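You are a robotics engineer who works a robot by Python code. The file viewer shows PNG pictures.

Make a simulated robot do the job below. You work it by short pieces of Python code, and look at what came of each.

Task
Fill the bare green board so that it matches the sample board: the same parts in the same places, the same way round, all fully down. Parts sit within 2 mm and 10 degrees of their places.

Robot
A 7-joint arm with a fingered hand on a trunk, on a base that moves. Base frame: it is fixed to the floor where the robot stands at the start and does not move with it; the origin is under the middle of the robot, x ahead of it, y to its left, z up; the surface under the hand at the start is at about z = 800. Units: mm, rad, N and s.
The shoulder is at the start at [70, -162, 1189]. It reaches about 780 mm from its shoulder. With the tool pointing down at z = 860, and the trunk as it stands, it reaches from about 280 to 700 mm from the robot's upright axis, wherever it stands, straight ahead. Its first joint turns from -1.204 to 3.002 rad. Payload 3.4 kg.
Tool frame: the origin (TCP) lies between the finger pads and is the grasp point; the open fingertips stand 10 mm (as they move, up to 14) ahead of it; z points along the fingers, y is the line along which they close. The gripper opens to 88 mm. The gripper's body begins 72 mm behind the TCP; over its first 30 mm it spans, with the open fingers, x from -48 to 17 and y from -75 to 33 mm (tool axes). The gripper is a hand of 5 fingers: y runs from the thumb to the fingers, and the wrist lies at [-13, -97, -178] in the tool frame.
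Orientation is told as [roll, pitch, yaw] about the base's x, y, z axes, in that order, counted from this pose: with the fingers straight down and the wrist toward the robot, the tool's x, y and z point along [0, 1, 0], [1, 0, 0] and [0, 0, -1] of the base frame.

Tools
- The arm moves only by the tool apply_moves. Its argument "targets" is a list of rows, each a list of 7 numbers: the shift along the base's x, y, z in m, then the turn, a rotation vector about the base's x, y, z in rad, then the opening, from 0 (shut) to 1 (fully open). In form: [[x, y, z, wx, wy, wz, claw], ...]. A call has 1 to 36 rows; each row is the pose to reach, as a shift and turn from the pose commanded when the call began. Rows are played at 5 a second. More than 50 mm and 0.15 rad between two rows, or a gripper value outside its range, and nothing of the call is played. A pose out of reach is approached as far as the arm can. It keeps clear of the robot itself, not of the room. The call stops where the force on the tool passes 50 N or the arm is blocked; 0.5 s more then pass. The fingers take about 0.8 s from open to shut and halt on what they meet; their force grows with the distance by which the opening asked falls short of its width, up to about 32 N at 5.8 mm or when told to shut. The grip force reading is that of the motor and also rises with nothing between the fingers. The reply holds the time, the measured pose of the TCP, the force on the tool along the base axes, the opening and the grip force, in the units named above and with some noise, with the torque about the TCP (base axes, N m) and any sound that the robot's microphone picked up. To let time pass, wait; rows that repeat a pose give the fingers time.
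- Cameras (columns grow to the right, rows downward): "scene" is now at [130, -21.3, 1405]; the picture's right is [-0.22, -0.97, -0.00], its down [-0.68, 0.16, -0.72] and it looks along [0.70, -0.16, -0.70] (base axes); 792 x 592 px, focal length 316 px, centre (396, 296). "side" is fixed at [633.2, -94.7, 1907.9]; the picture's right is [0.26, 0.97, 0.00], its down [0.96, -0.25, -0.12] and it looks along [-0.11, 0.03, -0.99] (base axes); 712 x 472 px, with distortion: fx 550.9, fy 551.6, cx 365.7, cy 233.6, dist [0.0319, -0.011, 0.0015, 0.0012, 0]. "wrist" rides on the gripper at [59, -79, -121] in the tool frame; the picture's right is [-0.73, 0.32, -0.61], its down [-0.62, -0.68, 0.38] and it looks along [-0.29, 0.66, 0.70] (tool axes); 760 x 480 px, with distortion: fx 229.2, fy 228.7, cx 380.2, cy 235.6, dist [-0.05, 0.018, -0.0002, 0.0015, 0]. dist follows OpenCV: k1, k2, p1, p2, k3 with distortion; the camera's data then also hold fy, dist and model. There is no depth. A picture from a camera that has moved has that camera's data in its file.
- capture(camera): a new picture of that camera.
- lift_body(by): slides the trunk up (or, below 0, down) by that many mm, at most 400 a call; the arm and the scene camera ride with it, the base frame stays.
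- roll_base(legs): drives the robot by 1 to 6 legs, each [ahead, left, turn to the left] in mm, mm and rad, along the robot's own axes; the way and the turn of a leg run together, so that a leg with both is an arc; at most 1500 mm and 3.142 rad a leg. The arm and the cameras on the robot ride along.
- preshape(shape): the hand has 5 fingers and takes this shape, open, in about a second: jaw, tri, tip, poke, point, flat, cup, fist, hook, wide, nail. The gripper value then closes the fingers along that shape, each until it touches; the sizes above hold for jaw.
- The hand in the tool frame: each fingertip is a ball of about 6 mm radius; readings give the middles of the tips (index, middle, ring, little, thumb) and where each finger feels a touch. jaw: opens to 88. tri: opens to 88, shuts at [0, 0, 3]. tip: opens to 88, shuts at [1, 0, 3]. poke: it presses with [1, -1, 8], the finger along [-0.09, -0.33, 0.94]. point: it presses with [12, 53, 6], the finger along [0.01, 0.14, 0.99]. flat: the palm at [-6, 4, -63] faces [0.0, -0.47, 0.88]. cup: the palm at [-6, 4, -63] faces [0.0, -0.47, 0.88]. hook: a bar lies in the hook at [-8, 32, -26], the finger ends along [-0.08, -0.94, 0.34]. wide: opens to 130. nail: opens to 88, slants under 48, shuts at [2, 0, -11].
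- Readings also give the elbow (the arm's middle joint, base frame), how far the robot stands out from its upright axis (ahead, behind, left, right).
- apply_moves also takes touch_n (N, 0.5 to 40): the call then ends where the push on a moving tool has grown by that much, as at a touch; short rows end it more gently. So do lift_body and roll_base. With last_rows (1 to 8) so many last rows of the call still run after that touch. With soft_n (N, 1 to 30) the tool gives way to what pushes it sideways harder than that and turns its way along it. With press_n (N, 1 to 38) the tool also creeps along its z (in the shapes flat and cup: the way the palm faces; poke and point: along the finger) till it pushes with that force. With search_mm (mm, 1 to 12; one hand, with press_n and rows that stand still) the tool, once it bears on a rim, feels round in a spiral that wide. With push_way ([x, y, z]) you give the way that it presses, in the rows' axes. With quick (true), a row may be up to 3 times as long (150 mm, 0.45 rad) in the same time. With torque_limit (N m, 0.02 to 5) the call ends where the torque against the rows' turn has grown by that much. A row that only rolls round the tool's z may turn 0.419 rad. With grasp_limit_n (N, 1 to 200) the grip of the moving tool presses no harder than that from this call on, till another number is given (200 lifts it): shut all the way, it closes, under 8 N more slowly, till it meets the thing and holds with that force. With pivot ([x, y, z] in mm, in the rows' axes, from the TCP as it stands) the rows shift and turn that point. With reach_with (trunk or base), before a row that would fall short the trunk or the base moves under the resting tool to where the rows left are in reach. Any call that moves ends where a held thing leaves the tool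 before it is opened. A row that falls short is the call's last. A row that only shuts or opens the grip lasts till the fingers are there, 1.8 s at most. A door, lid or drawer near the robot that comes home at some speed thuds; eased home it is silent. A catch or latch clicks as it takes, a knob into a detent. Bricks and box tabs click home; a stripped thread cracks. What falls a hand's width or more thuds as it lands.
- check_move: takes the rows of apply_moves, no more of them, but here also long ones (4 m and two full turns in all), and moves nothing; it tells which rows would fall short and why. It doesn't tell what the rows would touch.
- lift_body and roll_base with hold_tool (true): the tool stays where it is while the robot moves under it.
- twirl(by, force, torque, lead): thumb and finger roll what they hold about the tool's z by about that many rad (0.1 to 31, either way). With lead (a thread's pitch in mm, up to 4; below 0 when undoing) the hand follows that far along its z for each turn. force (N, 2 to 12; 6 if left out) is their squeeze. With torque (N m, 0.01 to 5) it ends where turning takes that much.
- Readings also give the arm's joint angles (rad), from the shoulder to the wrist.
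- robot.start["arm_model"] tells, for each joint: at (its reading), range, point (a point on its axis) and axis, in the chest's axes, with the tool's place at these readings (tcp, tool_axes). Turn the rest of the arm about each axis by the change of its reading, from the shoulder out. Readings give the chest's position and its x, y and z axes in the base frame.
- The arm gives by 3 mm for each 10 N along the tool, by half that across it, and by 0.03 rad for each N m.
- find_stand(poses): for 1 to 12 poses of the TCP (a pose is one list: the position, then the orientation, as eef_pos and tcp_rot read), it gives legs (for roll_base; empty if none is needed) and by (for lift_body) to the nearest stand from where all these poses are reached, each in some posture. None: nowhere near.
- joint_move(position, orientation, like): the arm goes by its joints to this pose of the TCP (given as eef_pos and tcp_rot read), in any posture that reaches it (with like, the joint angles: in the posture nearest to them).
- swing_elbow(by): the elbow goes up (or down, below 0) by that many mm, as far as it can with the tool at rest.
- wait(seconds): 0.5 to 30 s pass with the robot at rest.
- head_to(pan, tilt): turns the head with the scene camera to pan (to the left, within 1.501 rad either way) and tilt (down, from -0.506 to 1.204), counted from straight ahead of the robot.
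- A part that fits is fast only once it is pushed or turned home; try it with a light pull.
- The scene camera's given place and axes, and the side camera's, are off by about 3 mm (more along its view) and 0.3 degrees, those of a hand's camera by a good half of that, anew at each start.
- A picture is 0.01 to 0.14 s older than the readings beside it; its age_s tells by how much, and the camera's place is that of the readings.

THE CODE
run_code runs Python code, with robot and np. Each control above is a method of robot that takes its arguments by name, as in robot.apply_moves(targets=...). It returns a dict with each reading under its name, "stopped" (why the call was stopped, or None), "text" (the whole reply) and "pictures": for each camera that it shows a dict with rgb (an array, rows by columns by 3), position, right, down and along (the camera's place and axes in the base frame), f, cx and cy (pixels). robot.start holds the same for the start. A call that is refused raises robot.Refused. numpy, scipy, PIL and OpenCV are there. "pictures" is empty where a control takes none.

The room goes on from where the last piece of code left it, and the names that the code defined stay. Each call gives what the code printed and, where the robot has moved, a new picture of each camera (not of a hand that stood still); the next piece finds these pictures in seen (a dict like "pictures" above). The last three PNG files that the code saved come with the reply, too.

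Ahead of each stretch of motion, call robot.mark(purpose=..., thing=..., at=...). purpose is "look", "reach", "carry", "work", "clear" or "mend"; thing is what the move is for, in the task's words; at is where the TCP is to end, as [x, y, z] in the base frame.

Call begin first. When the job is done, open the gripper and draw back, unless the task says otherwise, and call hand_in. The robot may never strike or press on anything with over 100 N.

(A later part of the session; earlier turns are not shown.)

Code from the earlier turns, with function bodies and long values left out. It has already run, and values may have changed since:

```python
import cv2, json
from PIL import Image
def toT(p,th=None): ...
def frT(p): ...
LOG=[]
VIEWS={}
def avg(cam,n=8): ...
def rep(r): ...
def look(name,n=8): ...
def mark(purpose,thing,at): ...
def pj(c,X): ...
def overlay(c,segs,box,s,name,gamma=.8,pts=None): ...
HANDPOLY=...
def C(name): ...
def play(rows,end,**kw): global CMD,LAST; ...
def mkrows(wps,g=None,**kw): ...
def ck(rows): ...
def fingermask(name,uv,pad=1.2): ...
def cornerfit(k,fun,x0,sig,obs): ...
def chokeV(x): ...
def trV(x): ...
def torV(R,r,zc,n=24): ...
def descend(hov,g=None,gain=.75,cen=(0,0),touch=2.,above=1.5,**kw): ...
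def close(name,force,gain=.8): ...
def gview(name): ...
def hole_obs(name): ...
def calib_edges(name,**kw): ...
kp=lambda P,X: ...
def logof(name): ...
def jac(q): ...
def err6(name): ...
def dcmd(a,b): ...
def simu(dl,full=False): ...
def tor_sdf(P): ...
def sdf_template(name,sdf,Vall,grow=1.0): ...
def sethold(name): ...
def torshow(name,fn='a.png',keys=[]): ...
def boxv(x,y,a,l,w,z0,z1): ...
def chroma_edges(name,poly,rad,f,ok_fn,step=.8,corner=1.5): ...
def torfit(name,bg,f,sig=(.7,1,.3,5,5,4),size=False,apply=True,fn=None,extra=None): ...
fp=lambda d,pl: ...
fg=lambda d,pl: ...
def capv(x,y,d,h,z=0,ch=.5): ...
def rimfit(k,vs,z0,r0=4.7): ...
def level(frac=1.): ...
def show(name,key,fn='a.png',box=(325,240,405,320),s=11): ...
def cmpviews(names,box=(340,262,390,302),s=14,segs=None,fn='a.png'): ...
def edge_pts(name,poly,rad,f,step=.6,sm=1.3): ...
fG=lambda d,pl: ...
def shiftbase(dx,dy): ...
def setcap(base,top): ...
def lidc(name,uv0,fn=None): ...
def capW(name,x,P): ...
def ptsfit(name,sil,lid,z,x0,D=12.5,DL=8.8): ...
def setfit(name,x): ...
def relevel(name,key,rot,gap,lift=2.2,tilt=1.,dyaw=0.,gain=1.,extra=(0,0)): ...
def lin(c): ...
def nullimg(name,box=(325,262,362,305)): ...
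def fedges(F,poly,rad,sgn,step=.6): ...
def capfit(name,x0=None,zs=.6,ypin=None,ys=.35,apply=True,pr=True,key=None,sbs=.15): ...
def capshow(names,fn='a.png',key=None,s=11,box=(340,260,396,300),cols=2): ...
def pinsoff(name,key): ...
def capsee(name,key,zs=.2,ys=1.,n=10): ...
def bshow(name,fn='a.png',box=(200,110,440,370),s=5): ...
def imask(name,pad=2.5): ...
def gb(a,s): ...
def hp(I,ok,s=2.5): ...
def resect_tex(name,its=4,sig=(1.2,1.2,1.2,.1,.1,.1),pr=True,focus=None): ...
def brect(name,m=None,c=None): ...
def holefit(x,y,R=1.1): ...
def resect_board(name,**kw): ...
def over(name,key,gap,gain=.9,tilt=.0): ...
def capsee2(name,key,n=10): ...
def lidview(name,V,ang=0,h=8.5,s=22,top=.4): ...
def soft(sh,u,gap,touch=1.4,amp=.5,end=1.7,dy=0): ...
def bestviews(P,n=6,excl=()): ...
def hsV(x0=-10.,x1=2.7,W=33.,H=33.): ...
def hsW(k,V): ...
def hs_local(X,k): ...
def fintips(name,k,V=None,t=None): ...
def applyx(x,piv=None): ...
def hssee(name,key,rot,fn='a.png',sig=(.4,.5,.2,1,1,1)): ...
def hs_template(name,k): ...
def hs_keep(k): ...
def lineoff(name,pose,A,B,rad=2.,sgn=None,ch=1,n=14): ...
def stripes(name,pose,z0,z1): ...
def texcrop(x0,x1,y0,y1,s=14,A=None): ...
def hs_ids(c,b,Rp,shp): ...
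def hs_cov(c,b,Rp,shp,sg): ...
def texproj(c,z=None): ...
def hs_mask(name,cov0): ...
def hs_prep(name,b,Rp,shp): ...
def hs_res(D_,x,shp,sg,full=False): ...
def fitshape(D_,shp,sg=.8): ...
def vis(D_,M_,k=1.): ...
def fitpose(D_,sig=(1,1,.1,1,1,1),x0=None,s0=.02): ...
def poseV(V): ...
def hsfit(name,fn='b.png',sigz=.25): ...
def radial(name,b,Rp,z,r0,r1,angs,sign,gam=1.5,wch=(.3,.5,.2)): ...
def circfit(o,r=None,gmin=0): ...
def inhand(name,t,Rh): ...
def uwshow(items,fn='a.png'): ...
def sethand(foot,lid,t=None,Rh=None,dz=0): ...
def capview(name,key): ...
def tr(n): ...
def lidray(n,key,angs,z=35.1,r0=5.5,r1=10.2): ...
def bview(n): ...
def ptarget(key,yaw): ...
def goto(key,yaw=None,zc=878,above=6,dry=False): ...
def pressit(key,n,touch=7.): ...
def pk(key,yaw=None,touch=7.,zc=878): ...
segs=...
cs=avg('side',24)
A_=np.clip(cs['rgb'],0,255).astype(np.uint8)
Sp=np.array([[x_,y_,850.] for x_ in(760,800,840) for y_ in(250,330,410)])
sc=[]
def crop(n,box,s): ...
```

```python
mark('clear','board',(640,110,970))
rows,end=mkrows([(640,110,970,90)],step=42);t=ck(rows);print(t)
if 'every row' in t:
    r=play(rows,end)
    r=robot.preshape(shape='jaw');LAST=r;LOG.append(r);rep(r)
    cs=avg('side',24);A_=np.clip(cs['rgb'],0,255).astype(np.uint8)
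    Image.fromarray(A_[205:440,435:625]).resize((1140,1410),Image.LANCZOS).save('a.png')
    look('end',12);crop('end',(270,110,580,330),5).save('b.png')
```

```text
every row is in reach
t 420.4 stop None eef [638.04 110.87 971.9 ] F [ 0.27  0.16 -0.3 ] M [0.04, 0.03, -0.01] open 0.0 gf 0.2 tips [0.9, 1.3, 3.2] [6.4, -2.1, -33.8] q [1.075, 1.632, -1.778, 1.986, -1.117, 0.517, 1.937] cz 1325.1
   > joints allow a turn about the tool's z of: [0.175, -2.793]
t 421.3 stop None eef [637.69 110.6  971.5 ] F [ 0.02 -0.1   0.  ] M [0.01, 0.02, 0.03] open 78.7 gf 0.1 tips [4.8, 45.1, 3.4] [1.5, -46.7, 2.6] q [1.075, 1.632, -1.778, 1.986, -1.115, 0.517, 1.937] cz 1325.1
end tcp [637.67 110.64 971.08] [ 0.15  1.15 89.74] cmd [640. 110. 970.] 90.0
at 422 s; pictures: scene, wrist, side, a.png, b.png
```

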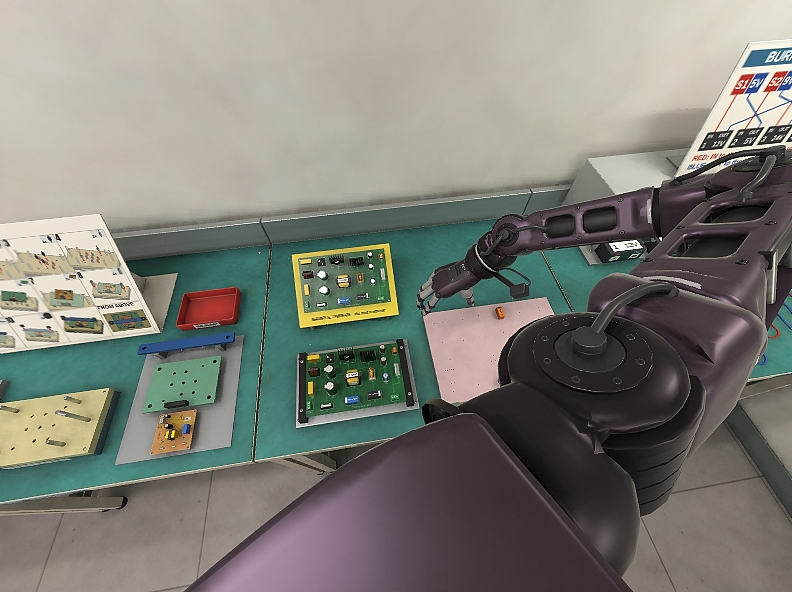

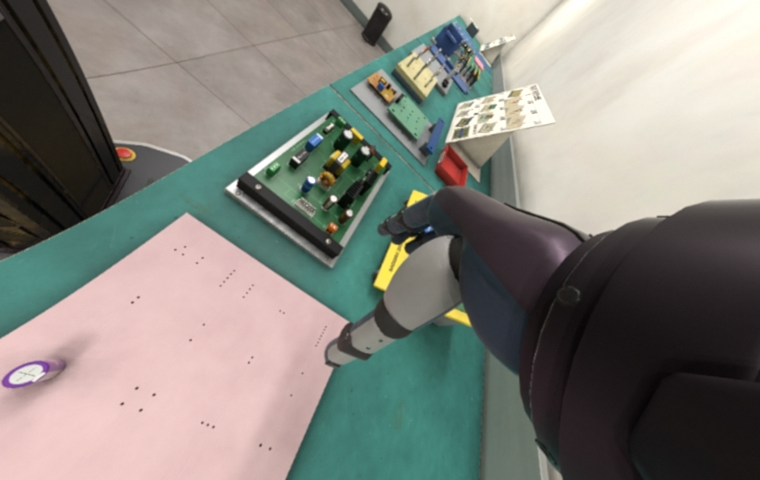

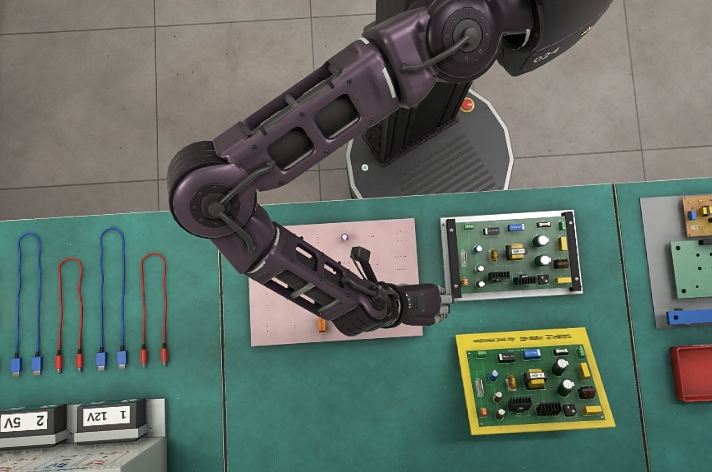

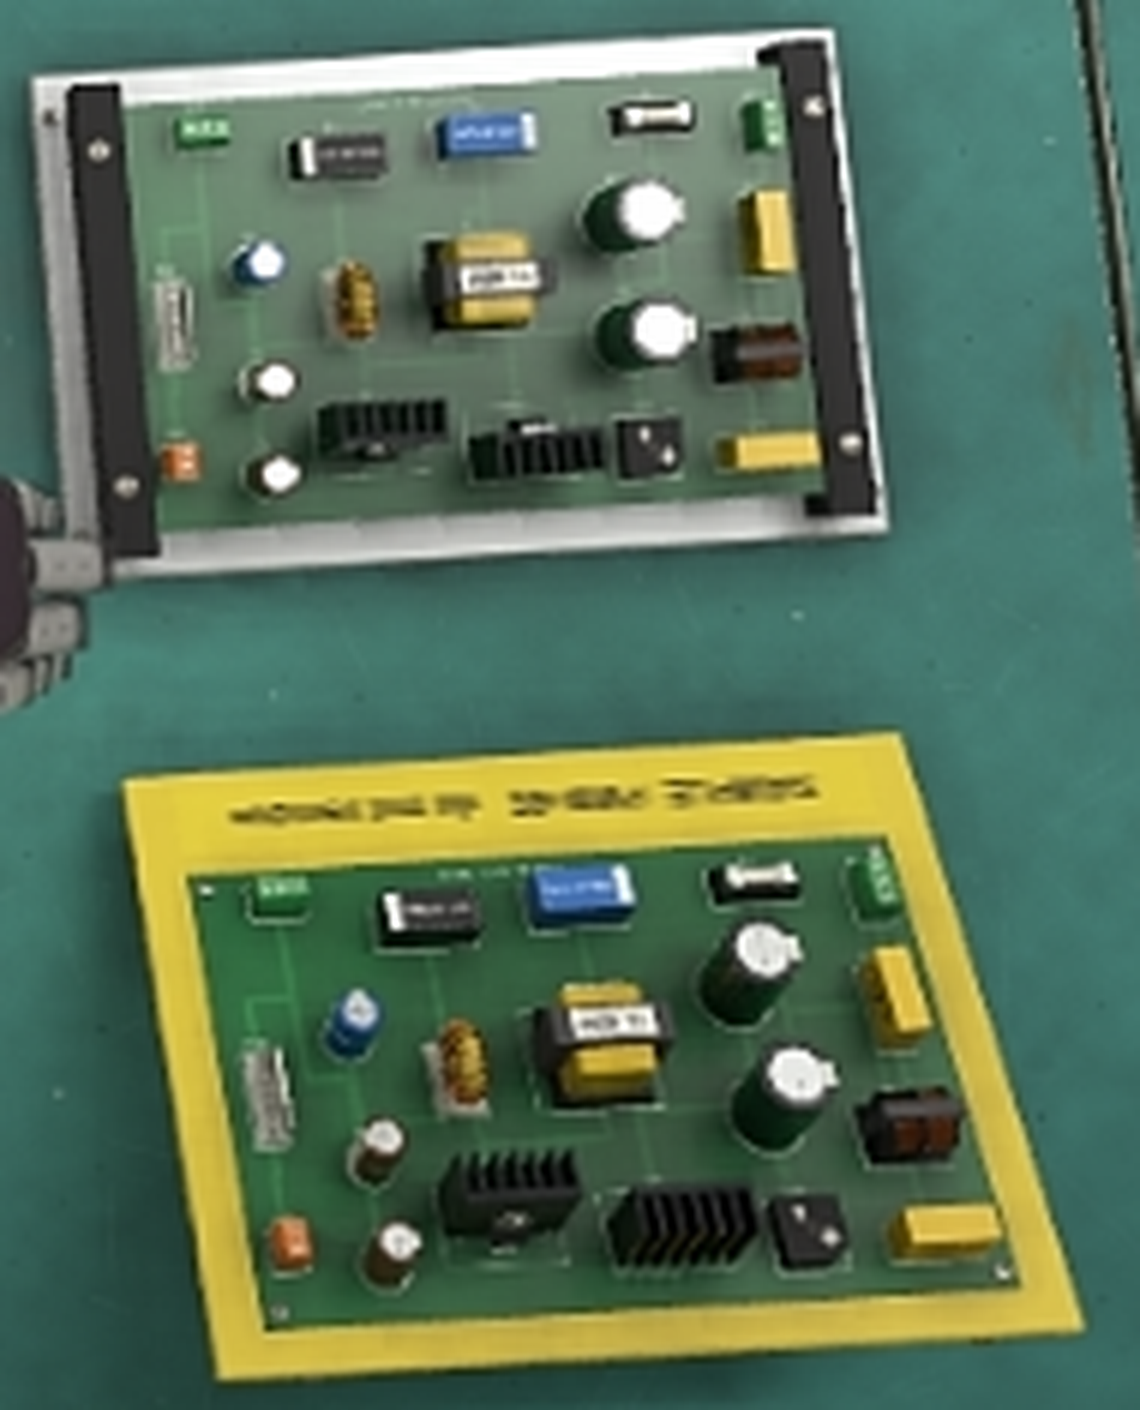

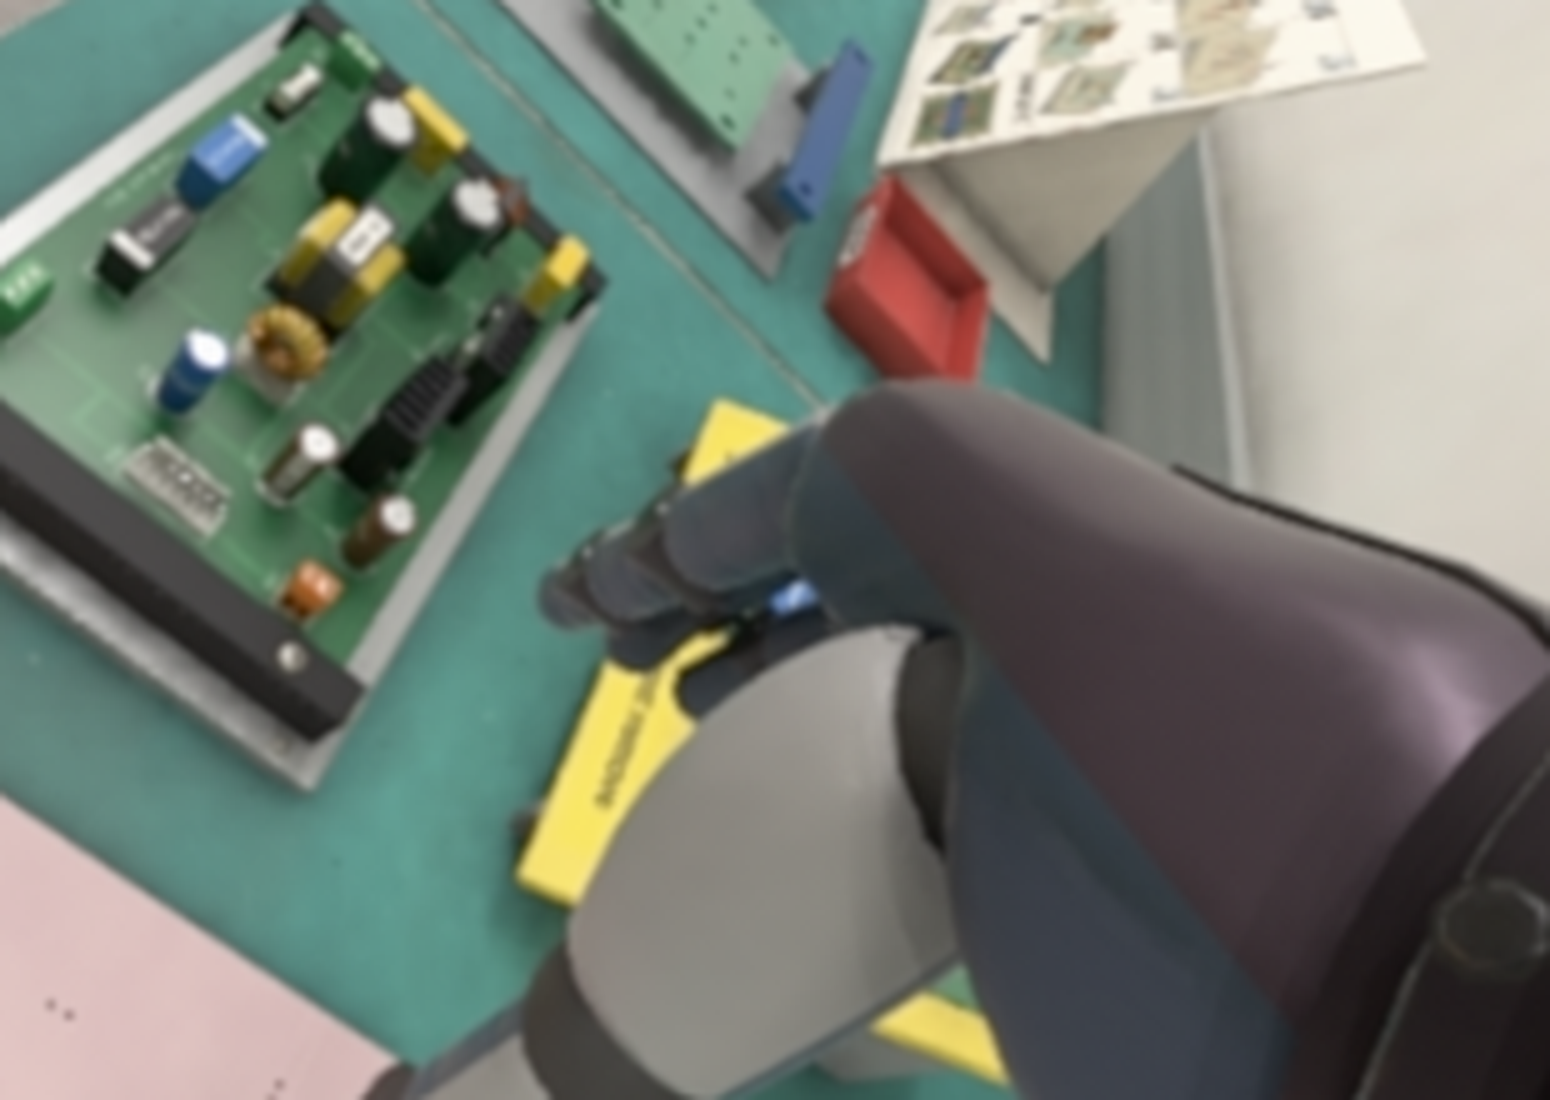

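```python
ims=[]
for n in('g19','h19','g18'):
    uv=pj(C(n),np.array([[800,320,850.]]))[0].astype(int);print(n,uv,toT(C(n)['position']))
    ims.append(crop(n,(uv[0]-60,max(uv[1]-60,0),uv[0]+60,max(uv[1]-60,0)+130),5))
Image.fromarray(np.hstack([np.array(i) for i in ims])).save('a.png')
crop('h19',(505,165,570,225),18).save('b.png')
```

```text
g19 [486 163] [627.13 -85.22 966.04]
h19 [487 163] [627.38 -84.28 963.97]
g18 [504 161] [ 566.52 -191.13  967.01]
at 422 s; pictures: a.png, b.png
```

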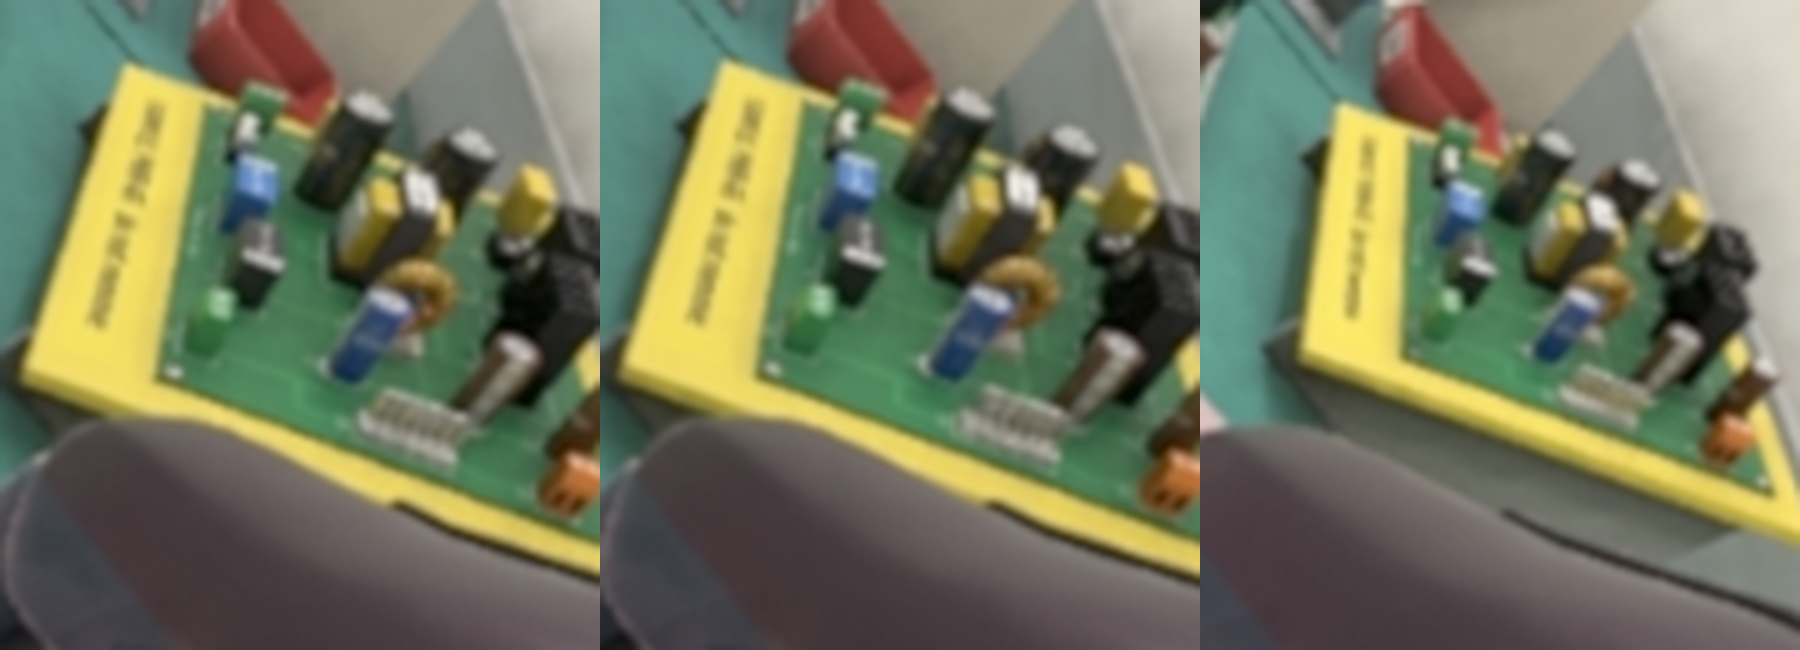

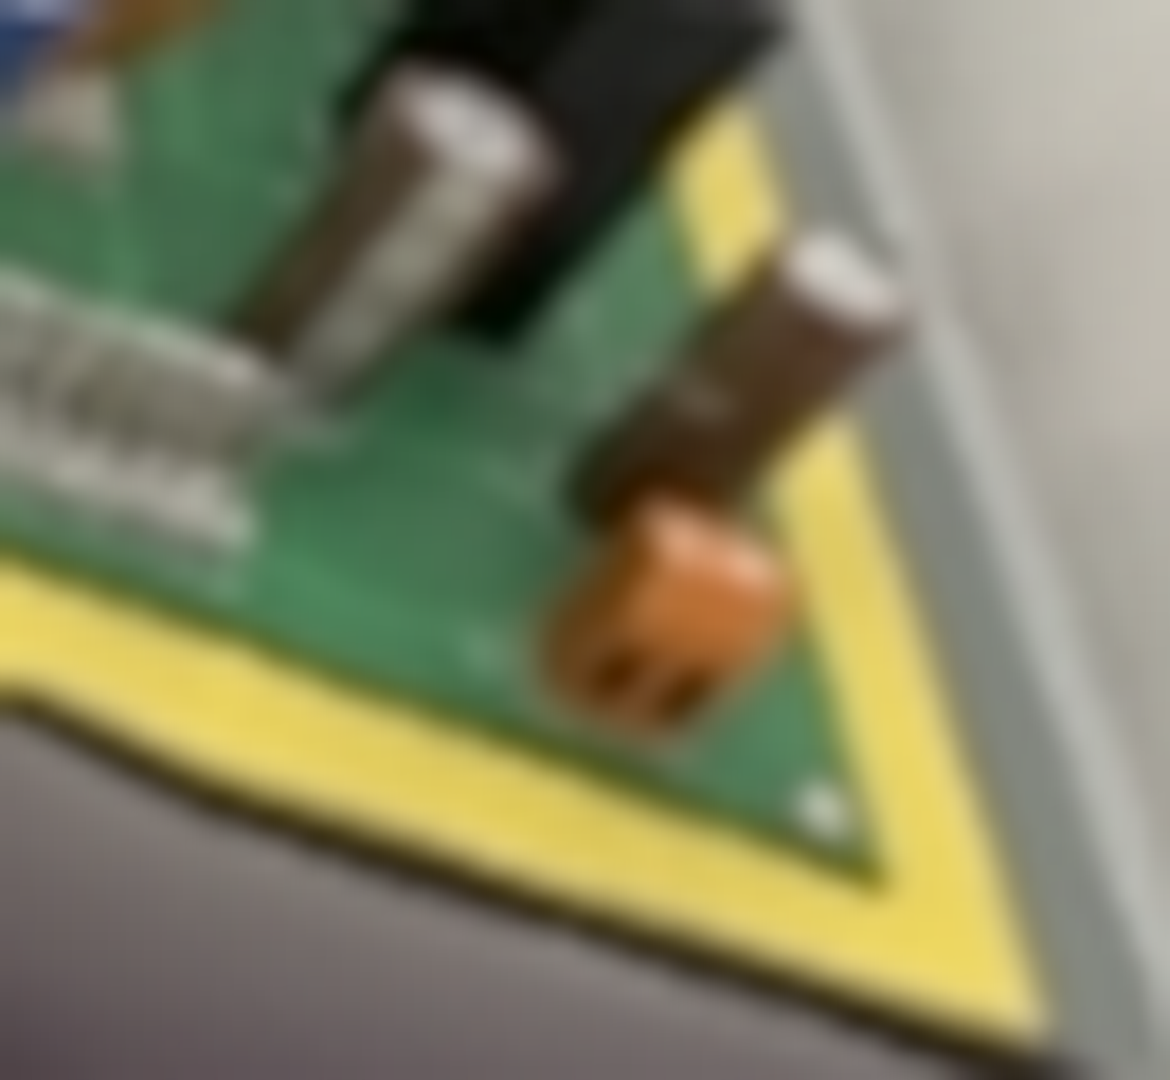

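Request:
hand_in()

```text
Handed in.
```

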